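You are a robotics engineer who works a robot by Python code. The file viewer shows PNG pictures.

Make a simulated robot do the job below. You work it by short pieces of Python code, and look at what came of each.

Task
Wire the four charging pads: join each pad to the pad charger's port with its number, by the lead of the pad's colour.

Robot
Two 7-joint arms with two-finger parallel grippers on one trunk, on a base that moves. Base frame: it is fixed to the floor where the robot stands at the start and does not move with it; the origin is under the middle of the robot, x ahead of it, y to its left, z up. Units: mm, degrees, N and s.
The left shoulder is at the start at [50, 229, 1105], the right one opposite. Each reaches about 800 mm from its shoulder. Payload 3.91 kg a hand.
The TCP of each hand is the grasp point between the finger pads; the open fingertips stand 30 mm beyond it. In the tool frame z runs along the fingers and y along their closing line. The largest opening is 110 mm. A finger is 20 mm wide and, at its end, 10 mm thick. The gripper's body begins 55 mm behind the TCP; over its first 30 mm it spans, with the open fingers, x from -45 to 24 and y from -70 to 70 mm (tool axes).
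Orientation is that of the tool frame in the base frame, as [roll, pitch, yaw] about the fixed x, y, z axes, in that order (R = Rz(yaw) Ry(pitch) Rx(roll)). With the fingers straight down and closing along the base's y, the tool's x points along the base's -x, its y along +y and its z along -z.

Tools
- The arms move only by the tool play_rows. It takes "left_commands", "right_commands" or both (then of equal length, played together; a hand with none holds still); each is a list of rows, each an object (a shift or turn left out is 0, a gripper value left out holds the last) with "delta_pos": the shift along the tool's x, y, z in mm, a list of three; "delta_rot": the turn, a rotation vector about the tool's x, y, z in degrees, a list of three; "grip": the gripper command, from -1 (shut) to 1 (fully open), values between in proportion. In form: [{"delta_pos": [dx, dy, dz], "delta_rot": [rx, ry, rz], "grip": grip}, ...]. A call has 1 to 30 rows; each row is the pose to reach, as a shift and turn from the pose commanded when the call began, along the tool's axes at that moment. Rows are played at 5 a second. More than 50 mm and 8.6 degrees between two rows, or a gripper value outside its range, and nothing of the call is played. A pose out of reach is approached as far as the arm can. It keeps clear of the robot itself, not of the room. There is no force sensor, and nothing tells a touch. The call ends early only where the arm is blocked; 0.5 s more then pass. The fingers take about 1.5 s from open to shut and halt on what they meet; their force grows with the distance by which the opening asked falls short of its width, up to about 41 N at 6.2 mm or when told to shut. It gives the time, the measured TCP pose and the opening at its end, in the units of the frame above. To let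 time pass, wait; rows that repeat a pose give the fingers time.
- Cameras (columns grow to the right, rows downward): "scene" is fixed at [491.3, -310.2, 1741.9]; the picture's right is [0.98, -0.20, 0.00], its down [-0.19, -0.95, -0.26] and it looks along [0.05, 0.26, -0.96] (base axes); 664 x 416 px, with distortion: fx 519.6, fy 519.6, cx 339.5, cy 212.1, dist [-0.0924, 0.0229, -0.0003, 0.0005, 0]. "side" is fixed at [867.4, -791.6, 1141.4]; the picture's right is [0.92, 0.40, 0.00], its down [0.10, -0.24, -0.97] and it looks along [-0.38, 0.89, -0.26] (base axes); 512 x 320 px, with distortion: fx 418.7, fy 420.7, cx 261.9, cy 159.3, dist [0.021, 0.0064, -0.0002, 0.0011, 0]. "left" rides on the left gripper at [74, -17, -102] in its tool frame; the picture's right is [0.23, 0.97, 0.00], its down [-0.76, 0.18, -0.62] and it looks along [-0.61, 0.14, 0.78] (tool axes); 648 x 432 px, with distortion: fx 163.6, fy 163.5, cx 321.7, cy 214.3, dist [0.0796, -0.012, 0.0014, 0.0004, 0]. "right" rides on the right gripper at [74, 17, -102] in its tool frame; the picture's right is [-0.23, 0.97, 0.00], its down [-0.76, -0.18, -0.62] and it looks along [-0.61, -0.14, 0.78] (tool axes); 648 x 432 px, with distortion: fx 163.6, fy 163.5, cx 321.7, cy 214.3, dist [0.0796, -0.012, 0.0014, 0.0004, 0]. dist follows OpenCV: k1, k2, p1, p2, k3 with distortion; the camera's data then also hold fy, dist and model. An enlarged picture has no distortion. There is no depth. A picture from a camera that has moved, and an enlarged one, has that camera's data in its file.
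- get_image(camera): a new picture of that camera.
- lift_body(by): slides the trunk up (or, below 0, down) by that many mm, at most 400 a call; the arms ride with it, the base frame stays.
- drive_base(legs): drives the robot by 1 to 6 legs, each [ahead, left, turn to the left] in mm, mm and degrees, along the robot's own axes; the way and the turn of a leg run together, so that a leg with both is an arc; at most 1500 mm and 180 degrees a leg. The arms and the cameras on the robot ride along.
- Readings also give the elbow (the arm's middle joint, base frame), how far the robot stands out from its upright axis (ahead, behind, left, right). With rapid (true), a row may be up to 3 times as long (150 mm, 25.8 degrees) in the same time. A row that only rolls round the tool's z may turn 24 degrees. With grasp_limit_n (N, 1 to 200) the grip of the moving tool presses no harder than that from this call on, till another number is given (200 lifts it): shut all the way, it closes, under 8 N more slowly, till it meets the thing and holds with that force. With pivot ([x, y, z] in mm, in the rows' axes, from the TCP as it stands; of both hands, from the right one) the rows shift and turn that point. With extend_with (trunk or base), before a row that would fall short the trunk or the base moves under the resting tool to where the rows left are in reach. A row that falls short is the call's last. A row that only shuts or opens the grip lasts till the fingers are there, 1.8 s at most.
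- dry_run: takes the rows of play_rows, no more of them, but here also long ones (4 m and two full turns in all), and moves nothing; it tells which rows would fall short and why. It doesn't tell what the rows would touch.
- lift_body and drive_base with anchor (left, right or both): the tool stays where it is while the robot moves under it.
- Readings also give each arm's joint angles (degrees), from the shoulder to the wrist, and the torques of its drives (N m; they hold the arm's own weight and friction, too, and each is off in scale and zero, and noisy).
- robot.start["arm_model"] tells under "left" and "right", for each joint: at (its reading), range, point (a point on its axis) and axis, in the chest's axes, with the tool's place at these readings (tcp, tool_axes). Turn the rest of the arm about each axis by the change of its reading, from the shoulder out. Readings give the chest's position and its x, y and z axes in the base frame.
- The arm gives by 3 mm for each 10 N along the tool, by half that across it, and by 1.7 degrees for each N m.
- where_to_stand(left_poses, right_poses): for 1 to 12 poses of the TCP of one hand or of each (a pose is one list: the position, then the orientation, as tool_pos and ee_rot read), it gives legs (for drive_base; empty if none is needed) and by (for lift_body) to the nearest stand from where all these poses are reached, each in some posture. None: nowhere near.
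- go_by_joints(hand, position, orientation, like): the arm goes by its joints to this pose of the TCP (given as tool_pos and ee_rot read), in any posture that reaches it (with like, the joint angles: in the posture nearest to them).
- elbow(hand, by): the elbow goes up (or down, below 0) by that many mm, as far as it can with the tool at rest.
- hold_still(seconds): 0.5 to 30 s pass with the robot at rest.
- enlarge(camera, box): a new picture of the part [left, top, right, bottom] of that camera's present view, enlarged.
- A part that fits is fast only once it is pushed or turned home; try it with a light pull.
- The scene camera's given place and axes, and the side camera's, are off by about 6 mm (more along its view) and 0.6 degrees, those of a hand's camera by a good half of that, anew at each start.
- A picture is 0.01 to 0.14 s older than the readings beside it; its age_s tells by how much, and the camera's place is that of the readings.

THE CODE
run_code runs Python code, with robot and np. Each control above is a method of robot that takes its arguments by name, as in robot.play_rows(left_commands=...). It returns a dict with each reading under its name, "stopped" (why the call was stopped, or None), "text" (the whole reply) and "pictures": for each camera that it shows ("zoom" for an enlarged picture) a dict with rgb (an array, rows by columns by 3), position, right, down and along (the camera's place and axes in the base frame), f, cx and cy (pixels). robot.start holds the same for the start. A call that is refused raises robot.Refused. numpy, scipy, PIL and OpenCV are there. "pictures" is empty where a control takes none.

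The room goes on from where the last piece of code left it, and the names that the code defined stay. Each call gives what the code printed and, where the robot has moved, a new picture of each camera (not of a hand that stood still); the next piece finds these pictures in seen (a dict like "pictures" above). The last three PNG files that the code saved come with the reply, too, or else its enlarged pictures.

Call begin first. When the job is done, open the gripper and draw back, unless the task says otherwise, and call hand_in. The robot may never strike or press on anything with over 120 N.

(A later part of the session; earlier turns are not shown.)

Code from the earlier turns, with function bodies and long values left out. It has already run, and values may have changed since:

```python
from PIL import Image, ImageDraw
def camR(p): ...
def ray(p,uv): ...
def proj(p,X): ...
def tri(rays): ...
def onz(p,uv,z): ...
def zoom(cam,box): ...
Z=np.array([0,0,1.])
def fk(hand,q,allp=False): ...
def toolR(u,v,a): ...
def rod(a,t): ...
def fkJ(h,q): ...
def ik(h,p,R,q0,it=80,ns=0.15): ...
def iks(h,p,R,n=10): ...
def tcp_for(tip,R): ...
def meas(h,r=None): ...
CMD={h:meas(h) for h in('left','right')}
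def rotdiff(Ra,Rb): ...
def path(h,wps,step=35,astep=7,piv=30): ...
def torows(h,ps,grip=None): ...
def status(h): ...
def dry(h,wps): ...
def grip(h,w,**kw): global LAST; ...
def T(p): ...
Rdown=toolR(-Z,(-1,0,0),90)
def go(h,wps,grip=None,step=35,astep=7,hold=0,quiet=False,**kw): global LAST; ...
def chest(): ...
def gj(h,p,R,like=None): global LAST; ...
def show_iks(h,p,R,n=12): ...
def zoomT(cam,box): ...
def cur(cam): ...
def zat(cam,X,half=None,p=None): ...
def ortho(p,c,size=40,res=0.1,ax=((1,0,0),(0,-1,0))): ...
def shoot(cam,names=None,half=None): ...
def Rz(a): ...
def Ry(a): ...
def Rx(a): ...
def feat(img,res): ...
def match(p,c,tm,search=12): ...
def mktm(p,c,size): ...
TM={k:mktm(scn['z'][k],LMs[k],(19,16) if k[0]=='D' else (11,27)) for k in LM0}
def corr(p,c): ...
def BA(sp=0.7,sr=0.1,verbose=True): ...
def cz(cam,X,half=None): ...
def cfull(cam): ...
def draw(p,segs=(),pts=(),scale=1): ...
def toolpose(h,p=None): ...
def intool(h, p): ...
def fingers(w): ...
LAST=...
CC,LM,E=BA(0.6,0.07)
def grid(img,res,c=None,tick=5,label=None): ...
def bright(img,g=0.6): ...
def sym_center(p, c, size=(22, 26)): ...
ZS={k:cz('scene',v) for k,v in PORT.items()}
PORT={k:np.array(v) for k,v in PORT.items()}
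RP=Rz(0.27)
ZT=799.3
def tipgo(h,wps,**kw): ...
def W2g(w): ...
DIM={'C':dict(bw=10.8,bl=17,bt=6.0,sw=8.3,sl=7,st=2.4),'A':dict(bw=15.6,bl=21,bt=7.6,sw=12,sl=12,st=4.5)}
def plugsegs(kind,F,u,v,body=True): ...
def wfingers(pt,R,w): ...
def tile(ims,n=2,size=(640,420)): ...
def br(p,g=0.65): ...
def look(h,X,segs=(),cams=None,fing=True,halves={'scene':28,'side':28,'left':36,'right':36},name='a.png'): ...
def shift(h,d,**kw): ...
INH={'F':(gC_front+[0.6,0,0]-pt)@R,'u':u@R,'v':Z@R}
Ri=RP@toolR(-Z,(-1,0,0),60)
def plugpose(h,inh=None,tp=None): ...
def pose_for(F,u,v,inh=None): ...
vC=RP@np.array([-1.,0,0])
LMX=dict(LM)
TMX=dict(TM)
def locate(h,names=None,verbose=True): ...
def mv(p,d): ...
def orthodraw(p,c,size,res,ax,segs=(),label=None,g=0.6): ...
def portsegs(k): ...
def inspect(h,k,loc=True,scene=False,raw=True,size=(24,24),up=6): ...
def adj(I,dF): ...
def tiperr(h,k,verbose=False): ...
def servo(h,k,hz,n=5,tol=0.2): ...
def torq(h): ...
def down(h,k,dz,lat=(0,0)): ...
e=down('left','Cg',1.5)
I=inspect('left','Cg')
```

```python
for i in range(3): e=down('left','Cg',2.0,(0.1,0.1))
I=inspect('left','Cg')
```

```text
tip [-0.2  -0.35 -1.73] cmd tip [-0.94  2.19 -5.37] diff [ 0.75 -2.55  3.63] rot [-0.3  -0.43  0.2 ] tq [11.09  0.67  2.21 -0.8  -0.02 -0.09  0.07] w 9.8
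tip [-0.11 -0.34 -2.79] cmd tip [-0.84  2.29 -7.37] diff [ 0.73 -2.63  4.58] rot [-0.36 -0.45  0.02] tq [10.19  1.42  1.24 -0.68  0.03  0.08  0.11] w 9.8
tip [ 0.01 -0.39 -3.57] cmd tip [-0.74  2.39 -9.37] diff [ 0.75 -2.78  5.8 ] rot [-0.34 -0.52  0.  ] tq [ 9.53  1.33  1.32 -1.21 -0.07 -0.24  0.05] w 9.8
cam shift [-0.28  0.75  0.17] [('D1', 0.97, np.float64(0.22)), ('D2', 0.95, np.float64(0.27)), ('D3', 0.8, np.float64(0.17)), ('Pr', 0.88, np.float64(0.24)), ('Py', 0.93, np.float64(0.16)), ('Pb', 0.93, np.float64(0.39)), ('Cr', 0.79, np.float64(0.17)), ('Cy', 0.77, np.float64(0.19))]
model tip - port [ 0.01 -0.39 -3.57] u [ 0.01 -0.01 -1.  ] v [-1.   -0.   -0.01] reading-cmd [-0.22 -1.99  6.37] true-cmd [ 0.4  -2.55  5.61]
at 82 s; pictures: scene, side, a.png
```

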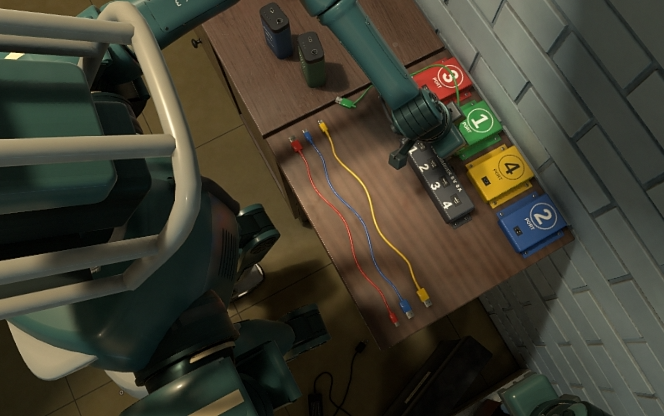

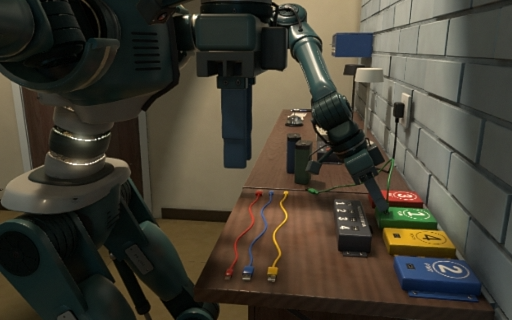

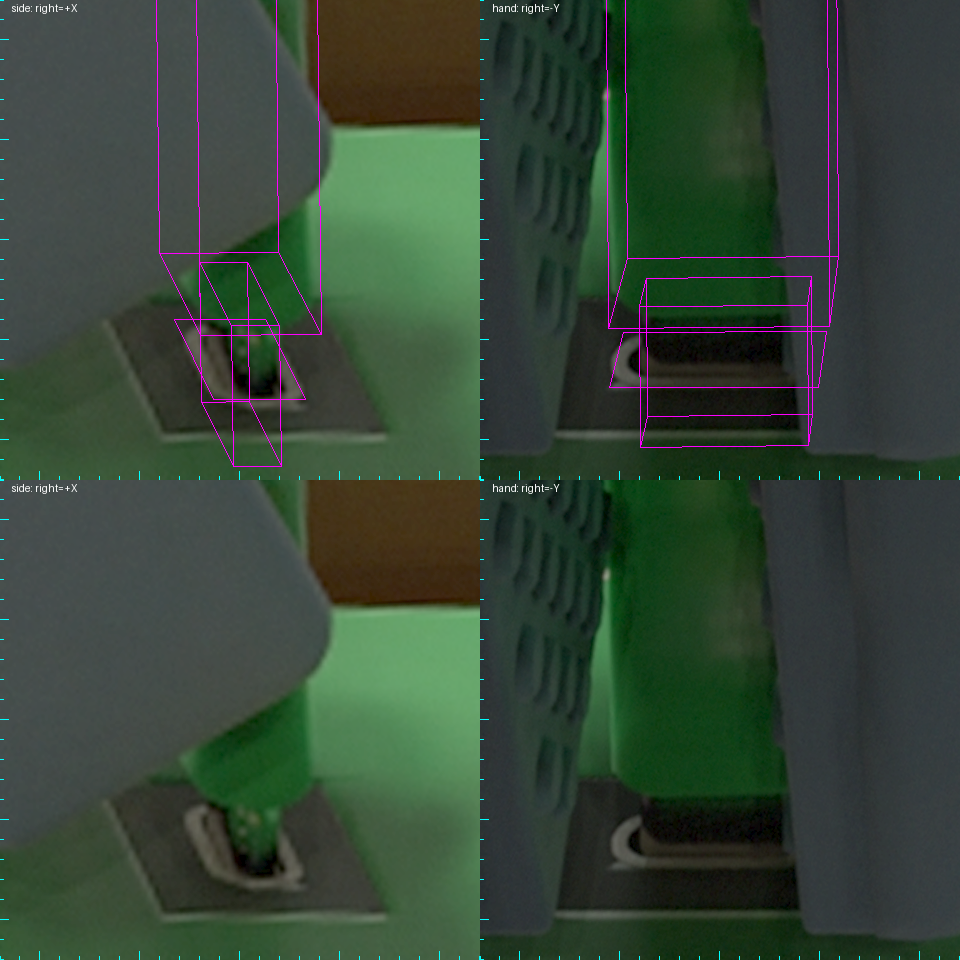

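```python
for i in range(3): e=down('left','Cg',2.0,(0.1,0.1))
I=inspect('left','Cg')
```

```text
tip [-0.14 -0.43 -4.07] cmd tip [ -0.64   2.49 -11.37] diff [ 0.5  -2.93  7.3 ] rot [-0.42 -0.66  0.1 ] tq [ 7.95  1.45  0.26 -0.62  0.27 -0.12  0.02] w 9.8
tip [ 0.05 -0.4  -7.02] cmd tip [ -0.54   2.59 -13.37] diff [ 0.6  -3.    6.35] rot [-0.3  -0.65  0.07] tq [ 9.44  1.53  1.44 -0.92  0.12 -0.02  0.06] w 9.8
tip [-0.01 -0.45 -7.47] cmd tip [ -0.44   2.69 -15.37] diff [ 0.43 -3.14  7.89] rot [-0.3  -0.75  0.13] tq [ 8.29  1.21  0.52 -0.64  0.16 -0.19  0.03] w 9.8
cam shift [ 0.33 -0.69  0.3 ] [('D1', 0.96, np.float64(0.16)), ('D2', 0.93, np.float64(0.13)), ('D3', 0.8, np.float64(0.12)), ('Pr', 0.88, np.float64(0.15)), ('Py', 0.91, np.float64(0.07)), ('Pb', 0.92, np.float64(0.12)), ('Cr', 0.78, np.float64(0.15)), ('Cy', 0.75, np.float64(0.24))]
model tip - port [-0.01 -0.45 -7.47] u [ 0.01 -0.01 -1.  ] v [-1.   -0.01 -0.01] reading-cmd [-1.33 -2.88  8.77] true-cmd [-0.08 -2.99  7.62]
at 85 s; pictures: scene, left, side, a.png
```

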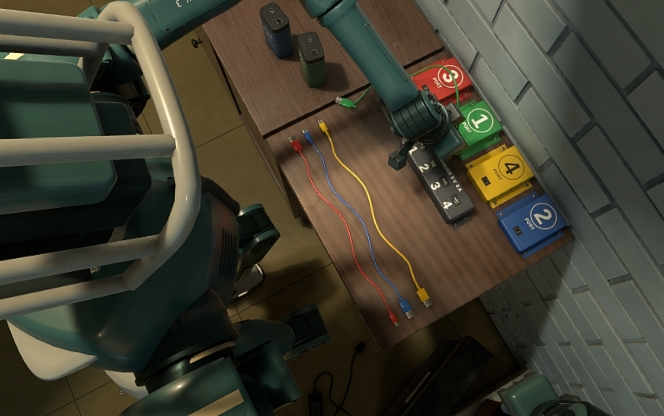

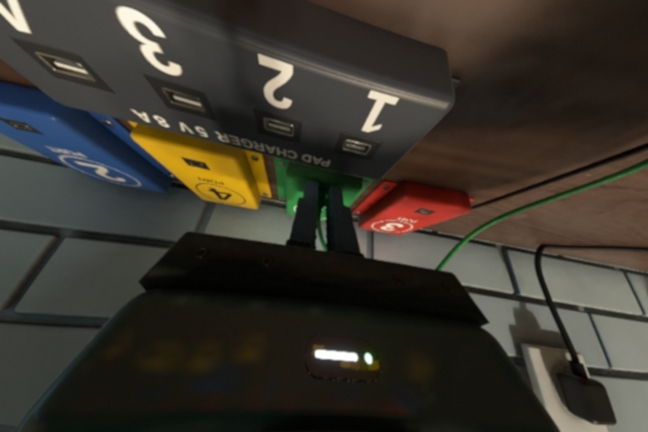

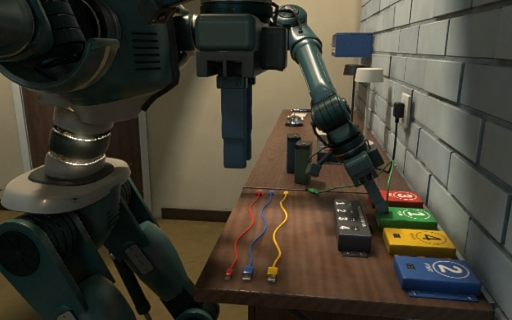

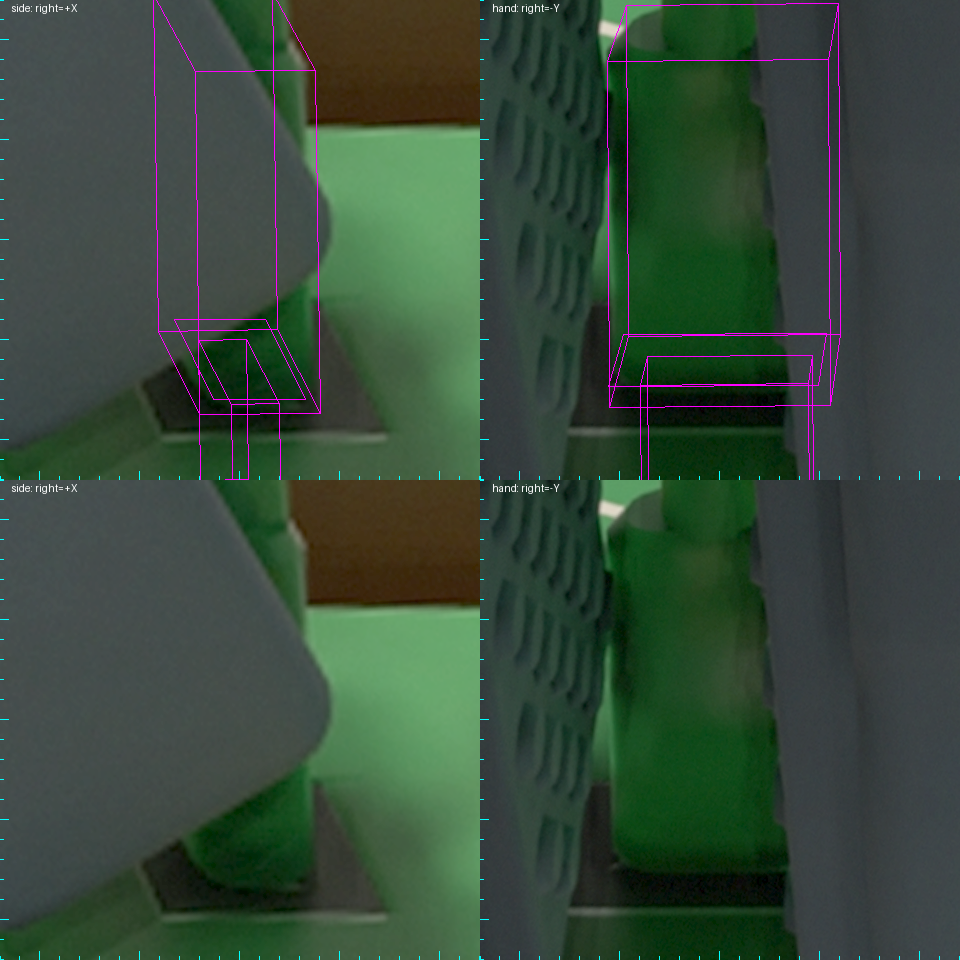

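```python
e=down('left','Cg',2.0)
e=down('left','Cg',-9.0,(-0.5,-0.5))
e=down('left','Cg',-3.0)
e=down('left','Cg',9.0,(0.4,0.3))
e=down('left','Cg',-5.5,(-0.4,-0.3))
grip('left',26)
shift('left',(-25,0,25),step=8,quiet=True)
shift('left',(-50,0,70),step=20)
z=cz('side',PORT['Cg']+[0,0,10],25);tile([br(z)['rgb'],br(cz('left',PORT['Cg']+[0,0,10],30))['rgb']]).save('a.png')
```

```text
tip [ 0.   -0.47 -7.61] cmd tip [ -0.44   2.69 -17.37] diff [ 0.44 -3.16  9.75] rot [-0.41 -0.78 -0.06] tq [ 7.26  2.4  -0.33 -0.92  0.32 -0.08  0.02] w 9.8
tip [-0.08 -0.5  -7.63] cmd tip [-0.94  2.19 -8.37] diff [ 0.87 -2.69  0.73] rot [-0.39 -0.15 -0.01] tq [13.18  2.88  2.38 -1.42 -0.33  0.33 -0.02] w 9.8
tip [-0.04 -0.46 -7.58] cmd tip [-0.94  2.19 -5.37] diff [ 0.9  -2.65 -2.21] rot [-0.32  0.17 -0.05] tq [16.37  1.82  4.39 -2.49 -0.73  0.54  0.02] w 9.8
tip [ 0.1  -0.54 -7.53] cmd tip [ -0.54   2.49 -14.37] diff [ 0.64 -3.03  6.84] rot [-0.35 -0.7   0.15] tq [10.78  2.15  1.06 -1.84 -0.35  0.03  0.05] w 9.8
tip [ 0.01 -0.48 -7.5 ] cmd tip [-0.94  2.19 -8.87] diff [ 0.95 -2.68  1.37] rot [-0.43 -0.09 -0.14] tq [13.77  3.09  2.73 -1.9  -0.53  0.6   0.05] w 9.8
left width 25.6 None
left tip [ 681.18 -195.78  921.95] err [-0.34 -2.53  1.67] rot err [-0.18 -0.05 -0.1 ] w 25.7 q [ 110   13 -121  106 -111   62  -78] elb [ 528.   62. 1256.] chest z 1162.6
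at 97 s; pictures: scene, left, side, a.png
```

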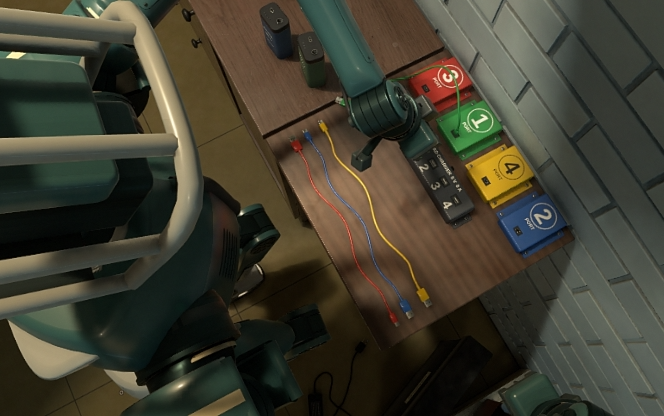

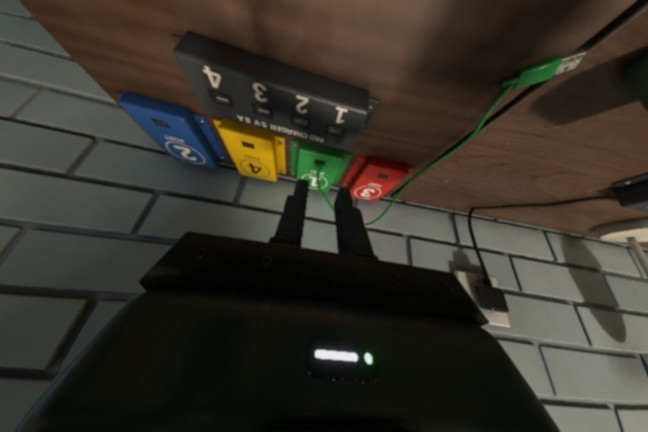

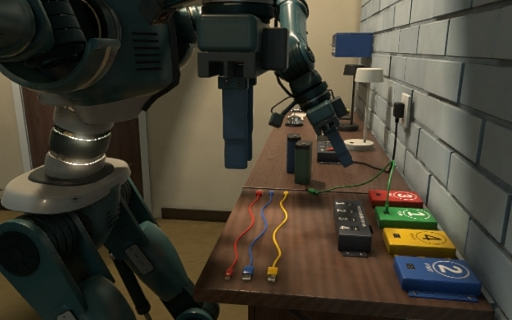

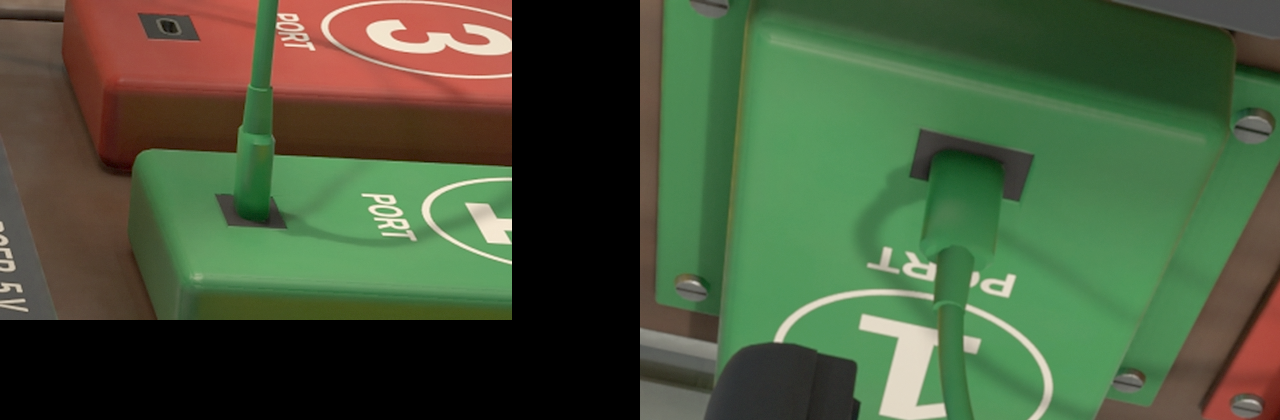

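```python
go('left',[((600,-150,1020),Ri),((560,120,1080),Rdown)],quiet=True)
s=cfull('scene');gA=onz(s,(346,103),805);print(gA)
tile([br(cz('scene',gA,28))['rgb'],br(cz('side',gA,22))['rgb'],br(cz('scene',(700,-100,850),100))['rgb'],br(cz('side',(700,-100,870),80))['rgb']]).save('a.png')
```

```text
[614.96 -33.7  805.  ]
at 100 s; pictures: scene, left, side, a.png
```

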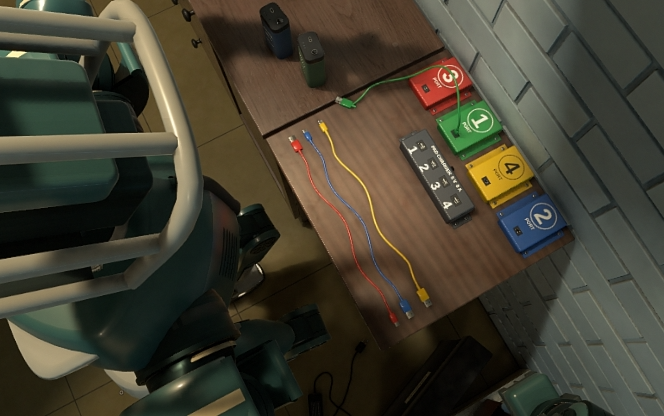

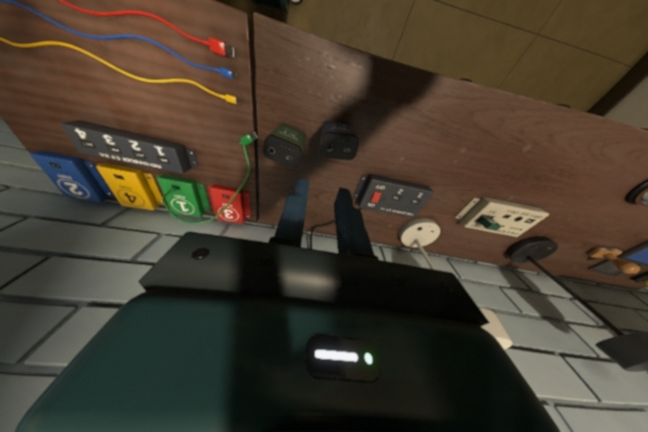

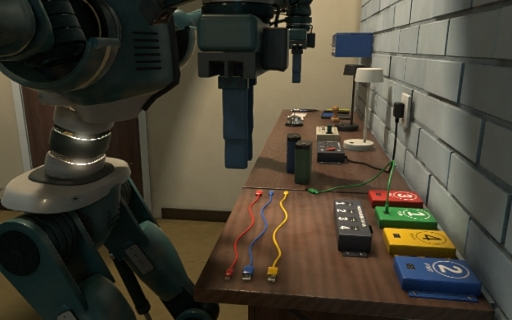

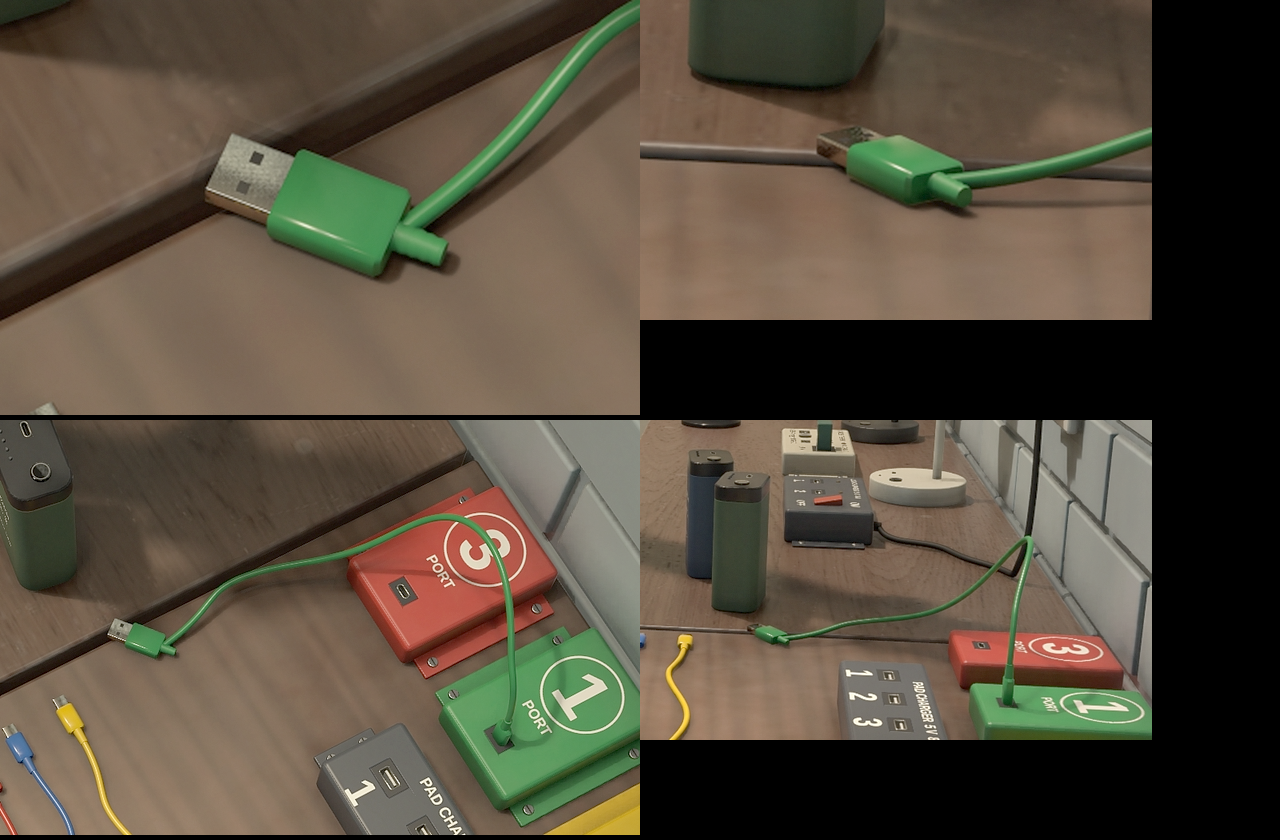

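```python
zs_=cz('scene',(570,90,880),50);zd_=cz('side',(570,90,870),35)
tile([grid(bright(ortho(zs_,(570,90,900),(120.1,160.1),0.25)),0.25*10),grid(bright(ortho(zd_,(570,90,900),(120.1,160.1),0.25)),0.25*10)],2,(480,640)).save('b.png')
def plugview(c,zp,size=60,name='a.png',segs=()):
    c=np.array([c[0],c[1],zp],float);z=cz('scene',c,28)
    im=orthodraw(z,c,(size,size),0.1,((1,0,0),(0,-1,0)),segs)
    z2=cz('side',c,22)
    tile([im,draw(br(z2),segs)],2,(600,600)).save(name);return c
c=plugview(gA,805.3)
```

```text
at 100 s; pictures: b.png, a.png
```

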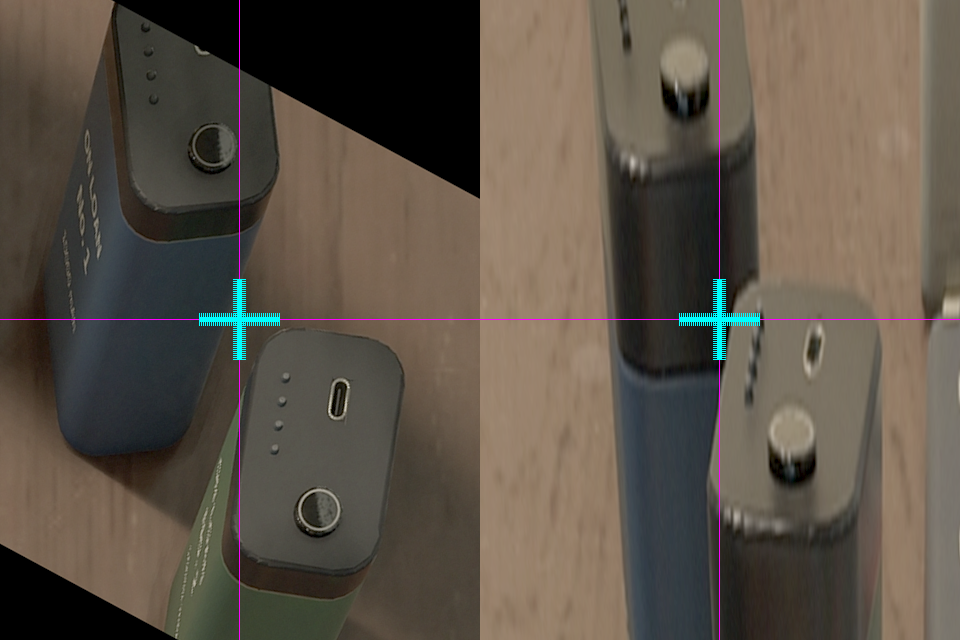

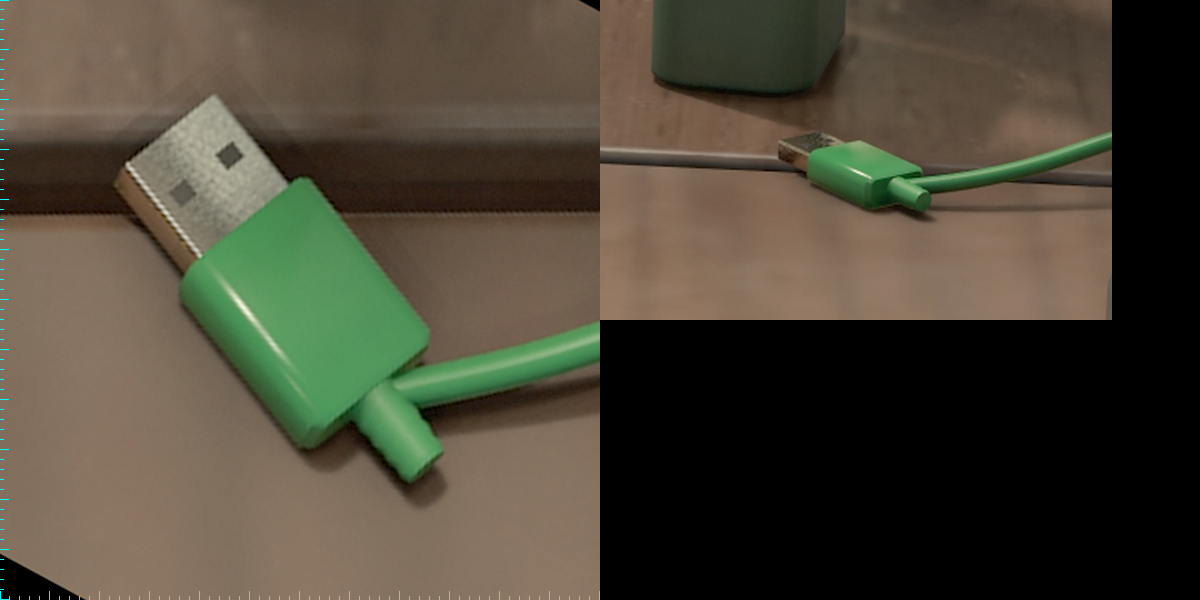

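```python
def inh_from(a,Tc_uv,camside):
    # plug frame (u,v) -> tool; camside +1: camera toward (u cos a+v sin a), -1 the other side
    u=np.array([1.,0,0]);v=np.array([0,0,1.]);R=toolR(u,v,a)
    if camside<0:R=R@Rz(180)
    p=Tc_uv[0]*u+Tc_uv[1]*v-30*R[:,2]
    return {'F':(-p)@R,'u':u@R,'v':v@R}
GIV=inh_from(20,(13.9,0.0),-1);REC=inh_from(120,(-6.7,-2.7),-1)
print(GIV,REC)
uA=np.array([-0.622,0.783,0]);uA/=np.linalg.norm(uA);FA=np.array([609.4,-26.1,ZT+3.8])
pG,RG=pose_for(FA,uA,Z,GIV);print(RG)
print('pick');show_iks('left',pG,RG)
vA=RP@np.array([1.,0,0])
pI,RI=pose_for(PORT['A1'],-Z,vA,REC);print(RI);print('insert');show_iks('right',pI,RI)
H=np.array([610,-260,930.]);uH=Rz(-15)@np.array([0,0.174,-0.985]);vH=Rz(-15)@np.array([0,0.985,0.174])
print('H left');show_iks('left',*pose_for(H,uH,vH,GIV));print('H right');show_iks('right',*pose_for(H,uH,vH,REC))
```

```text
{'F': array([13.06,  0.  , 25.25]), 'u': array([-0.94, -0.  ,  0.34]), 'v': array([-0.34, -0.  , -0.94])} {'F': array([ 1.01,  0.  , 37.15]), 'u': array([0.5 , 0.  , 0.87]), 'v': array([-0.87, -0.  ,  0.5 ])}
[[ 0.58 -0.78 -0.21]
 [-0.74 -0.62  0.27]
 [-0.34 -0.   -0.94]]
pick
[96, 27, -127, 93, -82, 75, 10] 19 elb [519, 138, 1179]
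[[-0.87 -0.    0.5 ]
 [-0.    1.    0.  ]
 [-0.5  -0.   -0.87]]
insert
[86, 8, -110, 93, -127, 71, -82] 30 elb [544, -470, 1134]
[59, 10, -79, 93, 31, -90, 77] 25 elb [504, -480, 1009]
[39, 1, -55, 93, 8, -97, 56] 17 elb [439, -436, 929]
H left
[54, 31, -64, 92, -69, 62, -64] 52 elb [464, 153, 1007]
[70, 34, -87, 92, -51, 49, -73] 52 elb [488, 168, 1072]
[41, 22, -43, 92, 95, -76, 120] 38 elb [437, 114, 950]
H right
[67, 49, -74, 119, 82, -56, -10] 25 elb [438, -668, 1082]
[31, 25, -28, 119, 63, -92, -21] 22 elb [397, -569, 927]
[33, 29, -32, 119, -114, 88, 161] 11 elb [402, -588, 942]
[-62, 142, 44, 119, 111, -17, -17] 3 elb [465, -628, 1268]
at 100 s; pictures: none, as the robot has not moved
```

```python
go('left',[((600,-60,1060),Rdown),(pG+[0,0,200],RG),(pG+[0,0,40],RG)],grip=W2g(30))
go('left',[(pG+[0,0,10],RG)],step=10,hold=1)
Zs=look('left',FA,plugsegs('A',FA,uA,Z))
```

```text
left tip [601.37 -17.34 843.27] err [ 0.62 -2.    0.21] rot err [-0.22 -0.05  0.17] w 29.8 q [ 101   28 -127   96  -79   77   10] elb [ 514.  142. 1205.] chest z 1167.8
left tip [600.44 -16.96 813.47] err [-0.31 -1.62  0.41] rot err [-0.22 -0.05  0.17] w 29.8 q [  97   27 -128   94  -81   75   10] elb [ 516.  140. 1192.] chest z 1167.7
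tip by camera pose [601.53 -17.48 811.69]
at 108 s; pictures: scene, left, side, a.png
```

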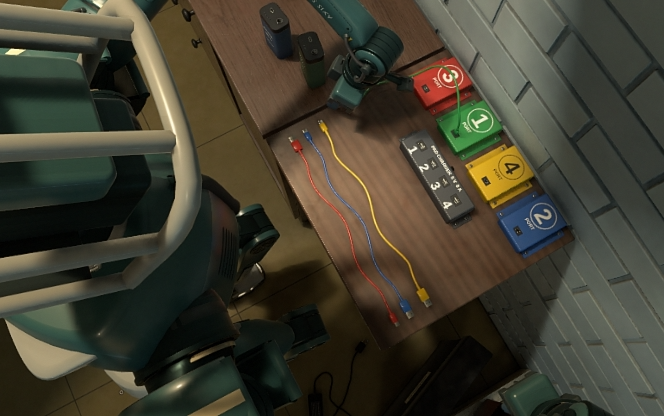

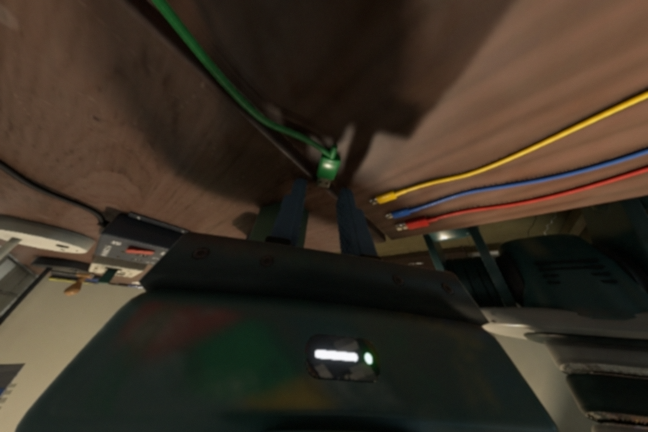

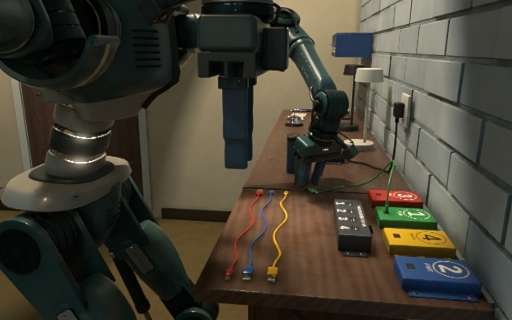

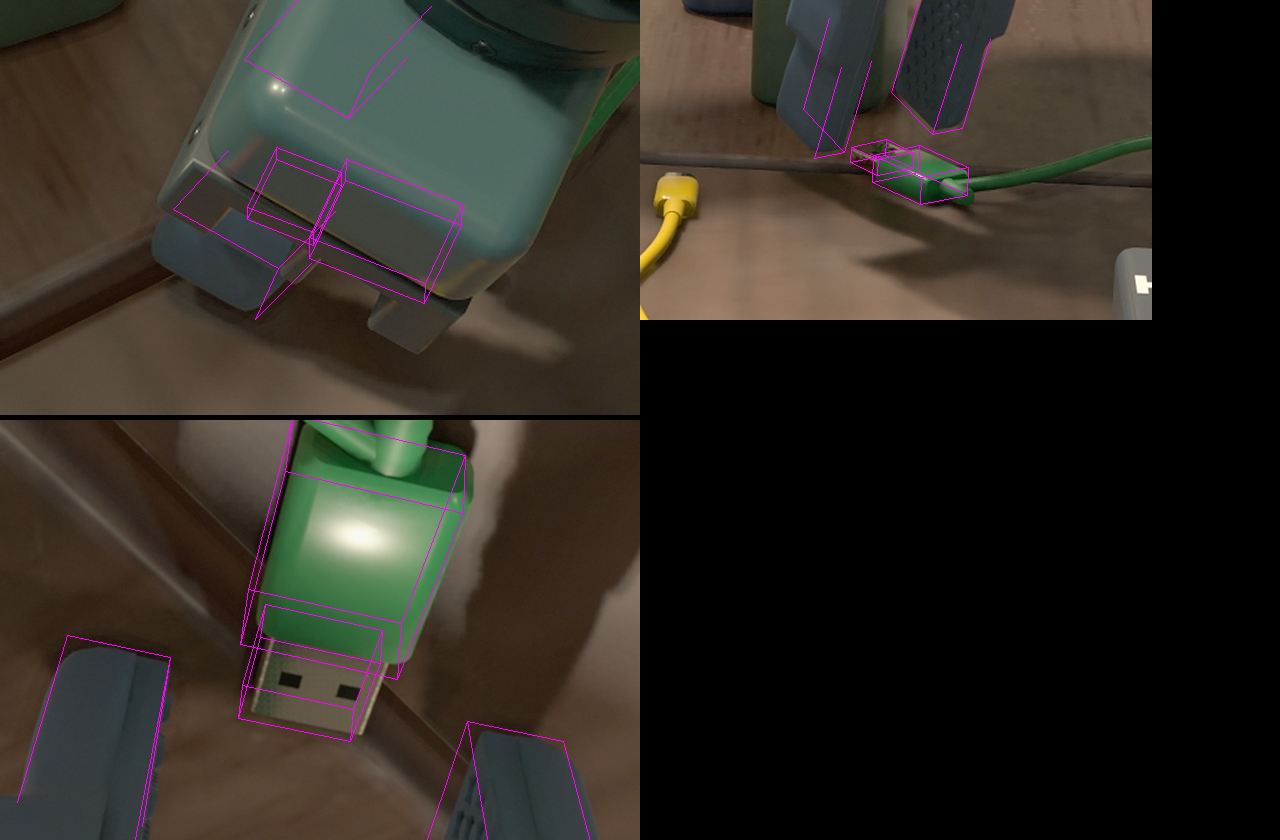

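```python
shift('left',(-1.4,1.6,-9.6),step=4,hold=1)
grip('left',17);grip('left',0)
Zs=look('left',FA,plugsegs('A',FA,uA,Z),name='b.png')
shift('left',(5,-8,25),step=8,hold=1)
F,u_,v_=plugpose('left',GIV)
Zs=look('left',F,plugsegs('A',F,u_,v_))
```

```text
left tip [599.58 -16.71 804.27] err [ 0.23 -2.97  0.81] rot err [-0.22 -0.05  0.17] w 29.8 q [  93   28 -124   93  -84   76   10] elb [ 518.  142. 1175.] chest z 1170.0
left width 16.9 None
left width 11.5 None
tip by camera pose [601.2  -16.14 803.49]
left tip [605.41 -25.02 828.86] err [ 1.01 -3.25  0.41] rot err [-0.29 -0.11  0.07] w 11.5 q [  96   28 -123   94  -82   79   10] elb [ 518.  141. 1186.] chest z 1170.0
tip by camera pose [606.06 -24.41 827.65]
at 111 s; pictures: scene, left, side, b.png, a.png
```

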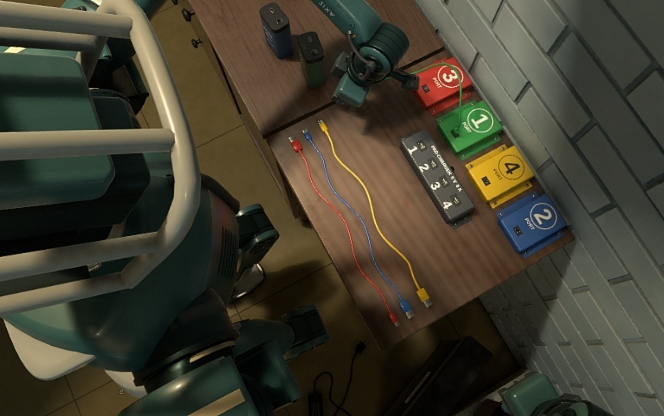

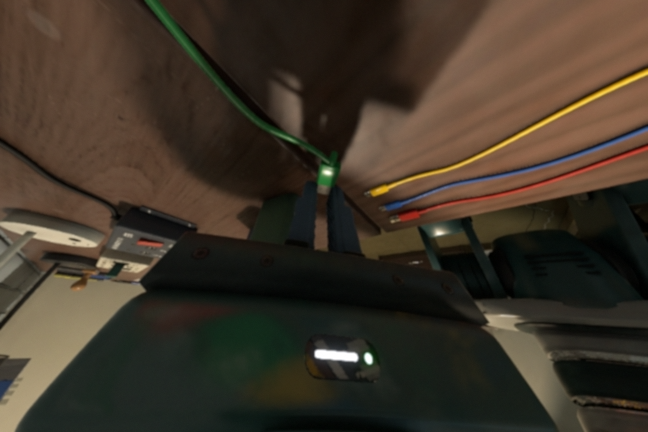

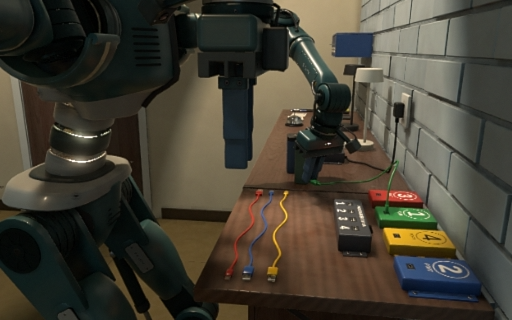

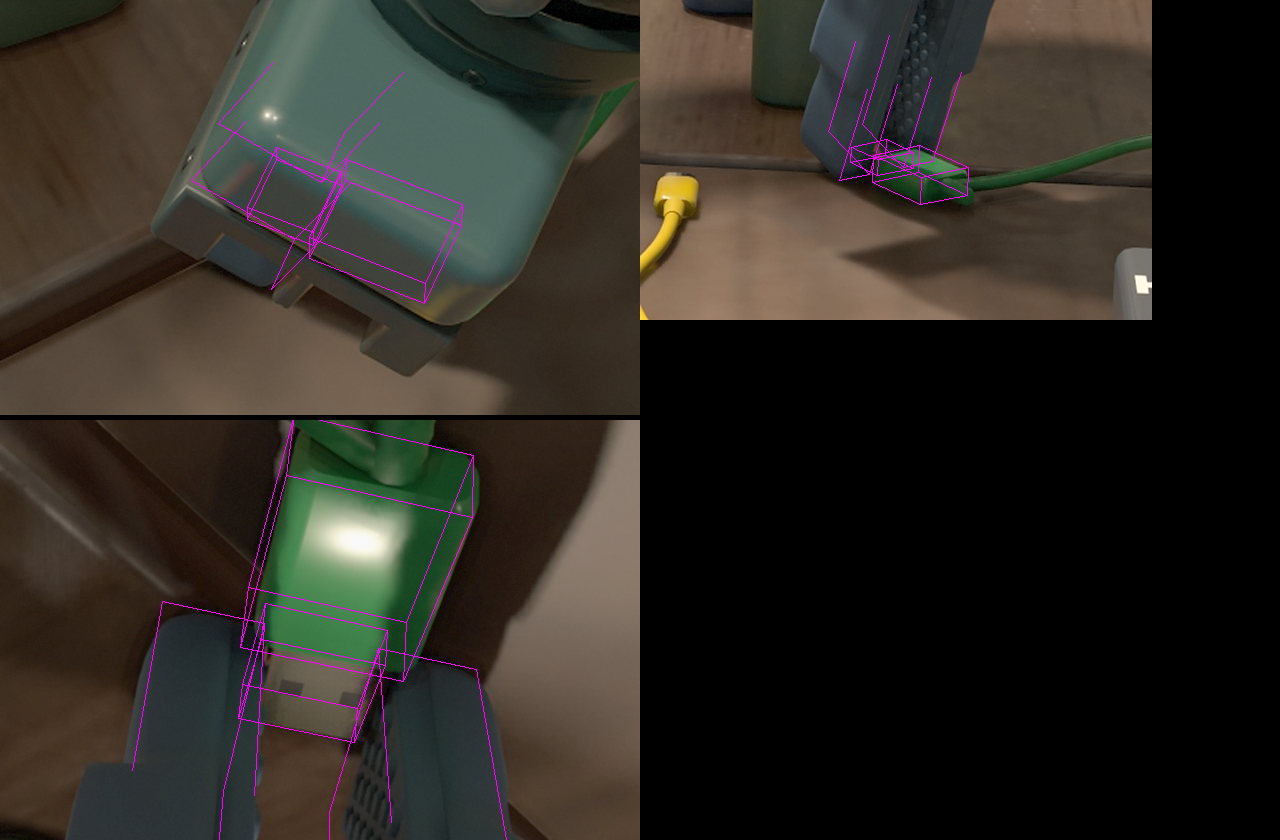

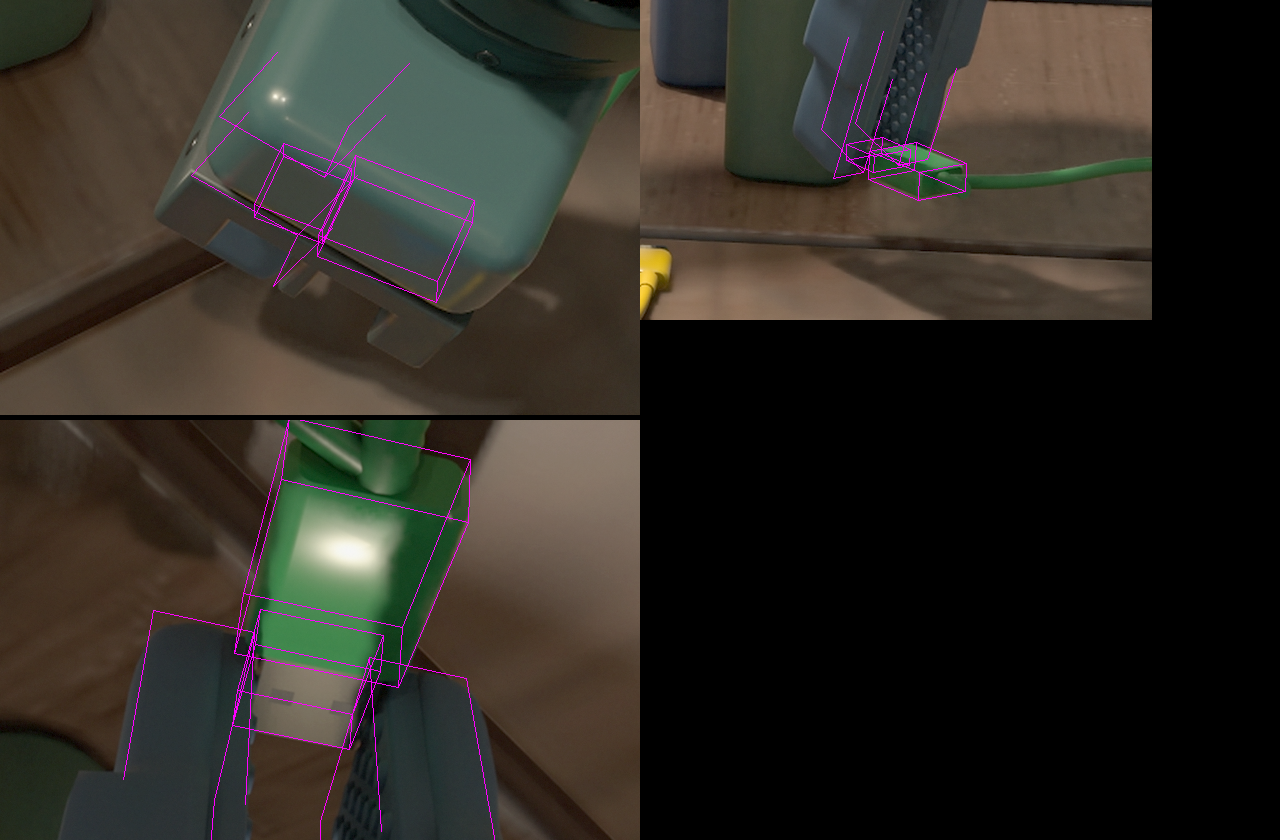

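```python
pR,RR=pose_for(H,uH,vH,REC);pL,RL=pose_for(H,uH,vH,GIV)
pre=pR+np.array([0,-230,70]);print(pre)
q,e,m,ps=ik('right',pre-chest(),RR,[67,49,-74,119,82,-56,-10]);print(q,e,m,ps[3]+chest())
o=show_iks('right',pre,RR)
```

```text
[ 604.02 -512.33 1029.1 ]
[ 58.71  80.73 -54.65 109.97 117.42 -69.15 -51.64] 3.454823583563114e-13 34.03430058744978 [ 298.45 -750.75 1145.48]
[59, 81, -55, 110, -63, 69, 128] 34 elb [298, -751, 1146]
[83, 82, -82, 110, -59, 66, 126] 34 elb [298, -752, 1166]
[33, 74, -23, 110, 110, -78, -48] 34 elb [303, -743, 1101]
[-36, 104, 29, 110, 134, -55, -63] 29 elb [300, -746, 1229]
[-23, 119, 5, 110, -24, 46, 100] 27 elb [315, -717, 1304]
[-26, 147, -13, 110, -156, -46, -120] 0 elb [366, -620, 1393]
at 111 s; pictures: none, as the robot has not moved
```

```python
pre=pR+np.array([-20,-260,80])
q,e,m,ps=ik('right',pre-chest(),RR,[59,81,-55,110,117,-69,-52]);print(q,e,m)
gj('right',pre,RR,q);grip('right',36)
p0,R0=CMD['left']
go('left',[(p0+[5,-50,70],R0),(pL,RL)],step=20,astep=5)
```

```text
[ 53.85  87.16 -49.94 110.28 122.55 -70.54 -57.04] 4.961264746315371e-13 33.724702962308385
None
right tip [ 588.69 -523.77 1017.05] err [-0.21 -0.02  1.  ] rot err [-0.15  0.28 -0.01] w 20.4 q [ 86  88 -82 110 124 -71 -57] elb [ 269. -756. 1161.] chest z 1160.3
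right width 35.7 None
left tip [ 610.34 -259.32  917.65] err [-0.35 -1.61  1.28] rot err [-0.18 -0.21  0.03] w 11.2 q [ 68  34 -83  92 -54  51 -70] elb [ 484.  167. 1059.] chest z 1158.1
at 122 s; pictures: scene, right, left, side
```

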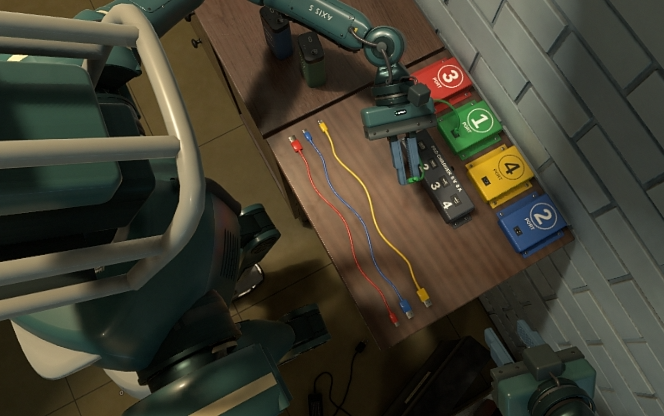

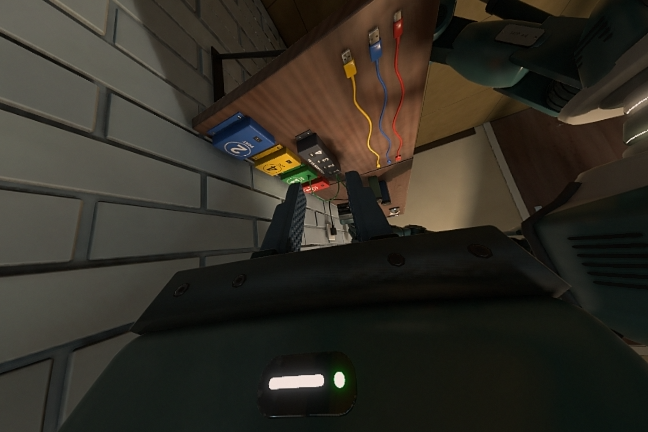

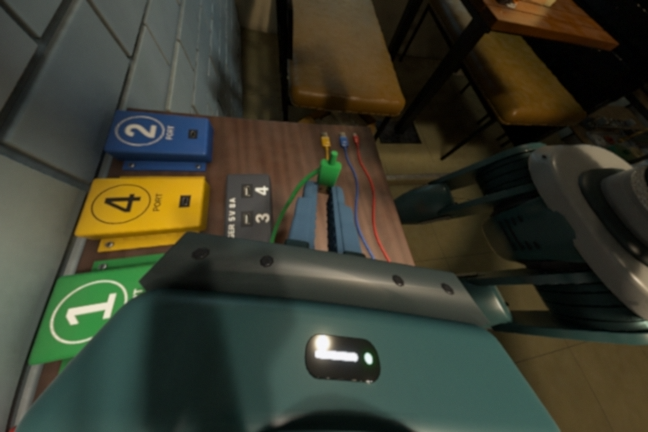

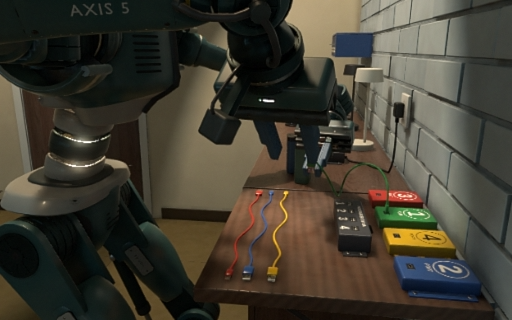

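```python
F,u_,v_=plugpose('left',GIV);print(F,u_,v_)
Zs=look('left',F-8*u_,plugsegs('A',F,u_,v_),cams=('scene','side','left','right'),halves={'scene':28,'side':28,'left':45,'right':27})
tile([br(cz('scene',(680,-200,880),90))['rgb'],br(cz('side',(680,-200,880),70))['rgb']]).save('b.png')
```

```text
[ 610.7  -262.77  929.35] [ 0.05  0.17 -0.99] [0.25 0.95 0.17]
tip by camera pose [ 611.38 -260.48  915.66]
at 122 s; pictures: a.png, b.png
```

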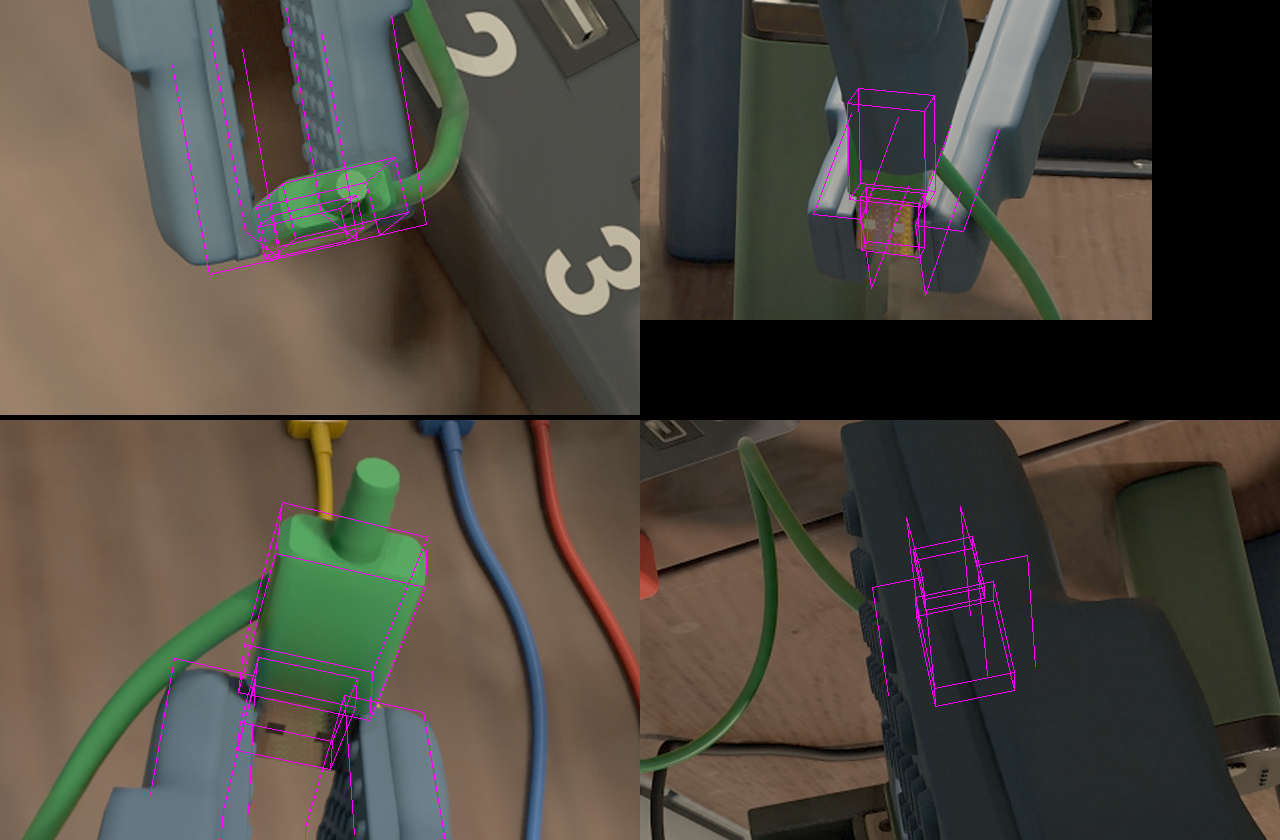

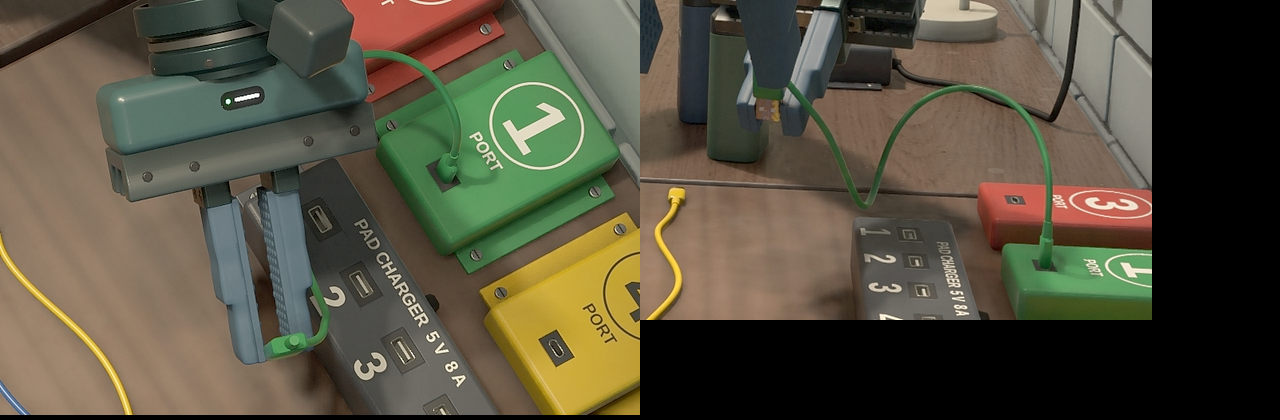

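```python
def handover_frames(H,yaw,tilt=10):
    t=np.radians(tilt);u=Rz(yaw)@np.array([0,np.sin(t),-np.cos(t)]);v=Rz(yaw)@np.array([0,np.cos(t),np.sin(t)]);return u,v
H=np.array([590,-430,900.]);uH,vH=handover_frames(H,-35)
pR,RR=pose_for(H,uH,vH,REC);pL,RL=pose_for(H,uH,vH,GIV)
pre=pR-130*RR[:,2]
for h,p,R in(('left',pL,RL),('right',pR,RR),('right',pre,RR)):
    q,e,m,ps=ik(h,p-chest(),R,LAST[h+'_joint angles']);print(h,q,e,m,ps[3]+chest(),ps[5]+chest())
go('right',[(pre,RR)])
go('left',[(pL,RL)],step=20,astep=5)
F,u_,v_=plugpose('left',GIV);print(F,u_,v_)
Zs=look('left',F-8*u_,plugsegs('A',F,u_,v_),cams=('scene','side','left','right'),halves={'scene':28,'side':28,'left':45,'right':36})
```

```text
left [ 66.74  -5.22 -81.5   50.65 -54.17  68.84 -85.49] 3.713188585374452e-13 17.780677686320335 [ 517.83  -37.23 1039.66] [ 700.65 -271.93  996.29]
right [ 58.52  81.83 -74.65 128.31  84.5  -40.87 -12.07] 2.9604858606951783e-13 15.690370942309528 [ 291.29 -751.45 1129.51] [ 506.65 -548.96 1074.64]
right [ 77.71 102.02 -75.54 132.66 112.37 -54.12 -30.18] 3.559166883846638e-13 11.344375979642535 [ 191.21 -754.6  1172.56] [ 458.74 -617.41 1174.24]
right tip [ 539.95 -501.2  1006.95] err [0.06 0.48 1.3 ] rot err [-0.25 -0.01 -0.03] w 35.7 q [ 84 102 -81 133 112 -56 -29] elb [ 195. -755. 1164.] chest z 1158.1
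left tip [ 591.57 -429.43  887.59] err [ 0.1  -1.28  1.19] rot err [-0.19  0.07  0.29] w 11.2 q [ 68  -5 -84  51 -52  67 -86] elb [ 521.  -38. 1046.] chest z 1160.1
[ 591.02 -430.62  900.97] [ 0.1   0.14 -0.99] [0.56 0.81 0.17]
tip by camera pose [ 592.38 -428.68  887.27]
at 126 s; pictures: scene, right, left, side, a.png
```

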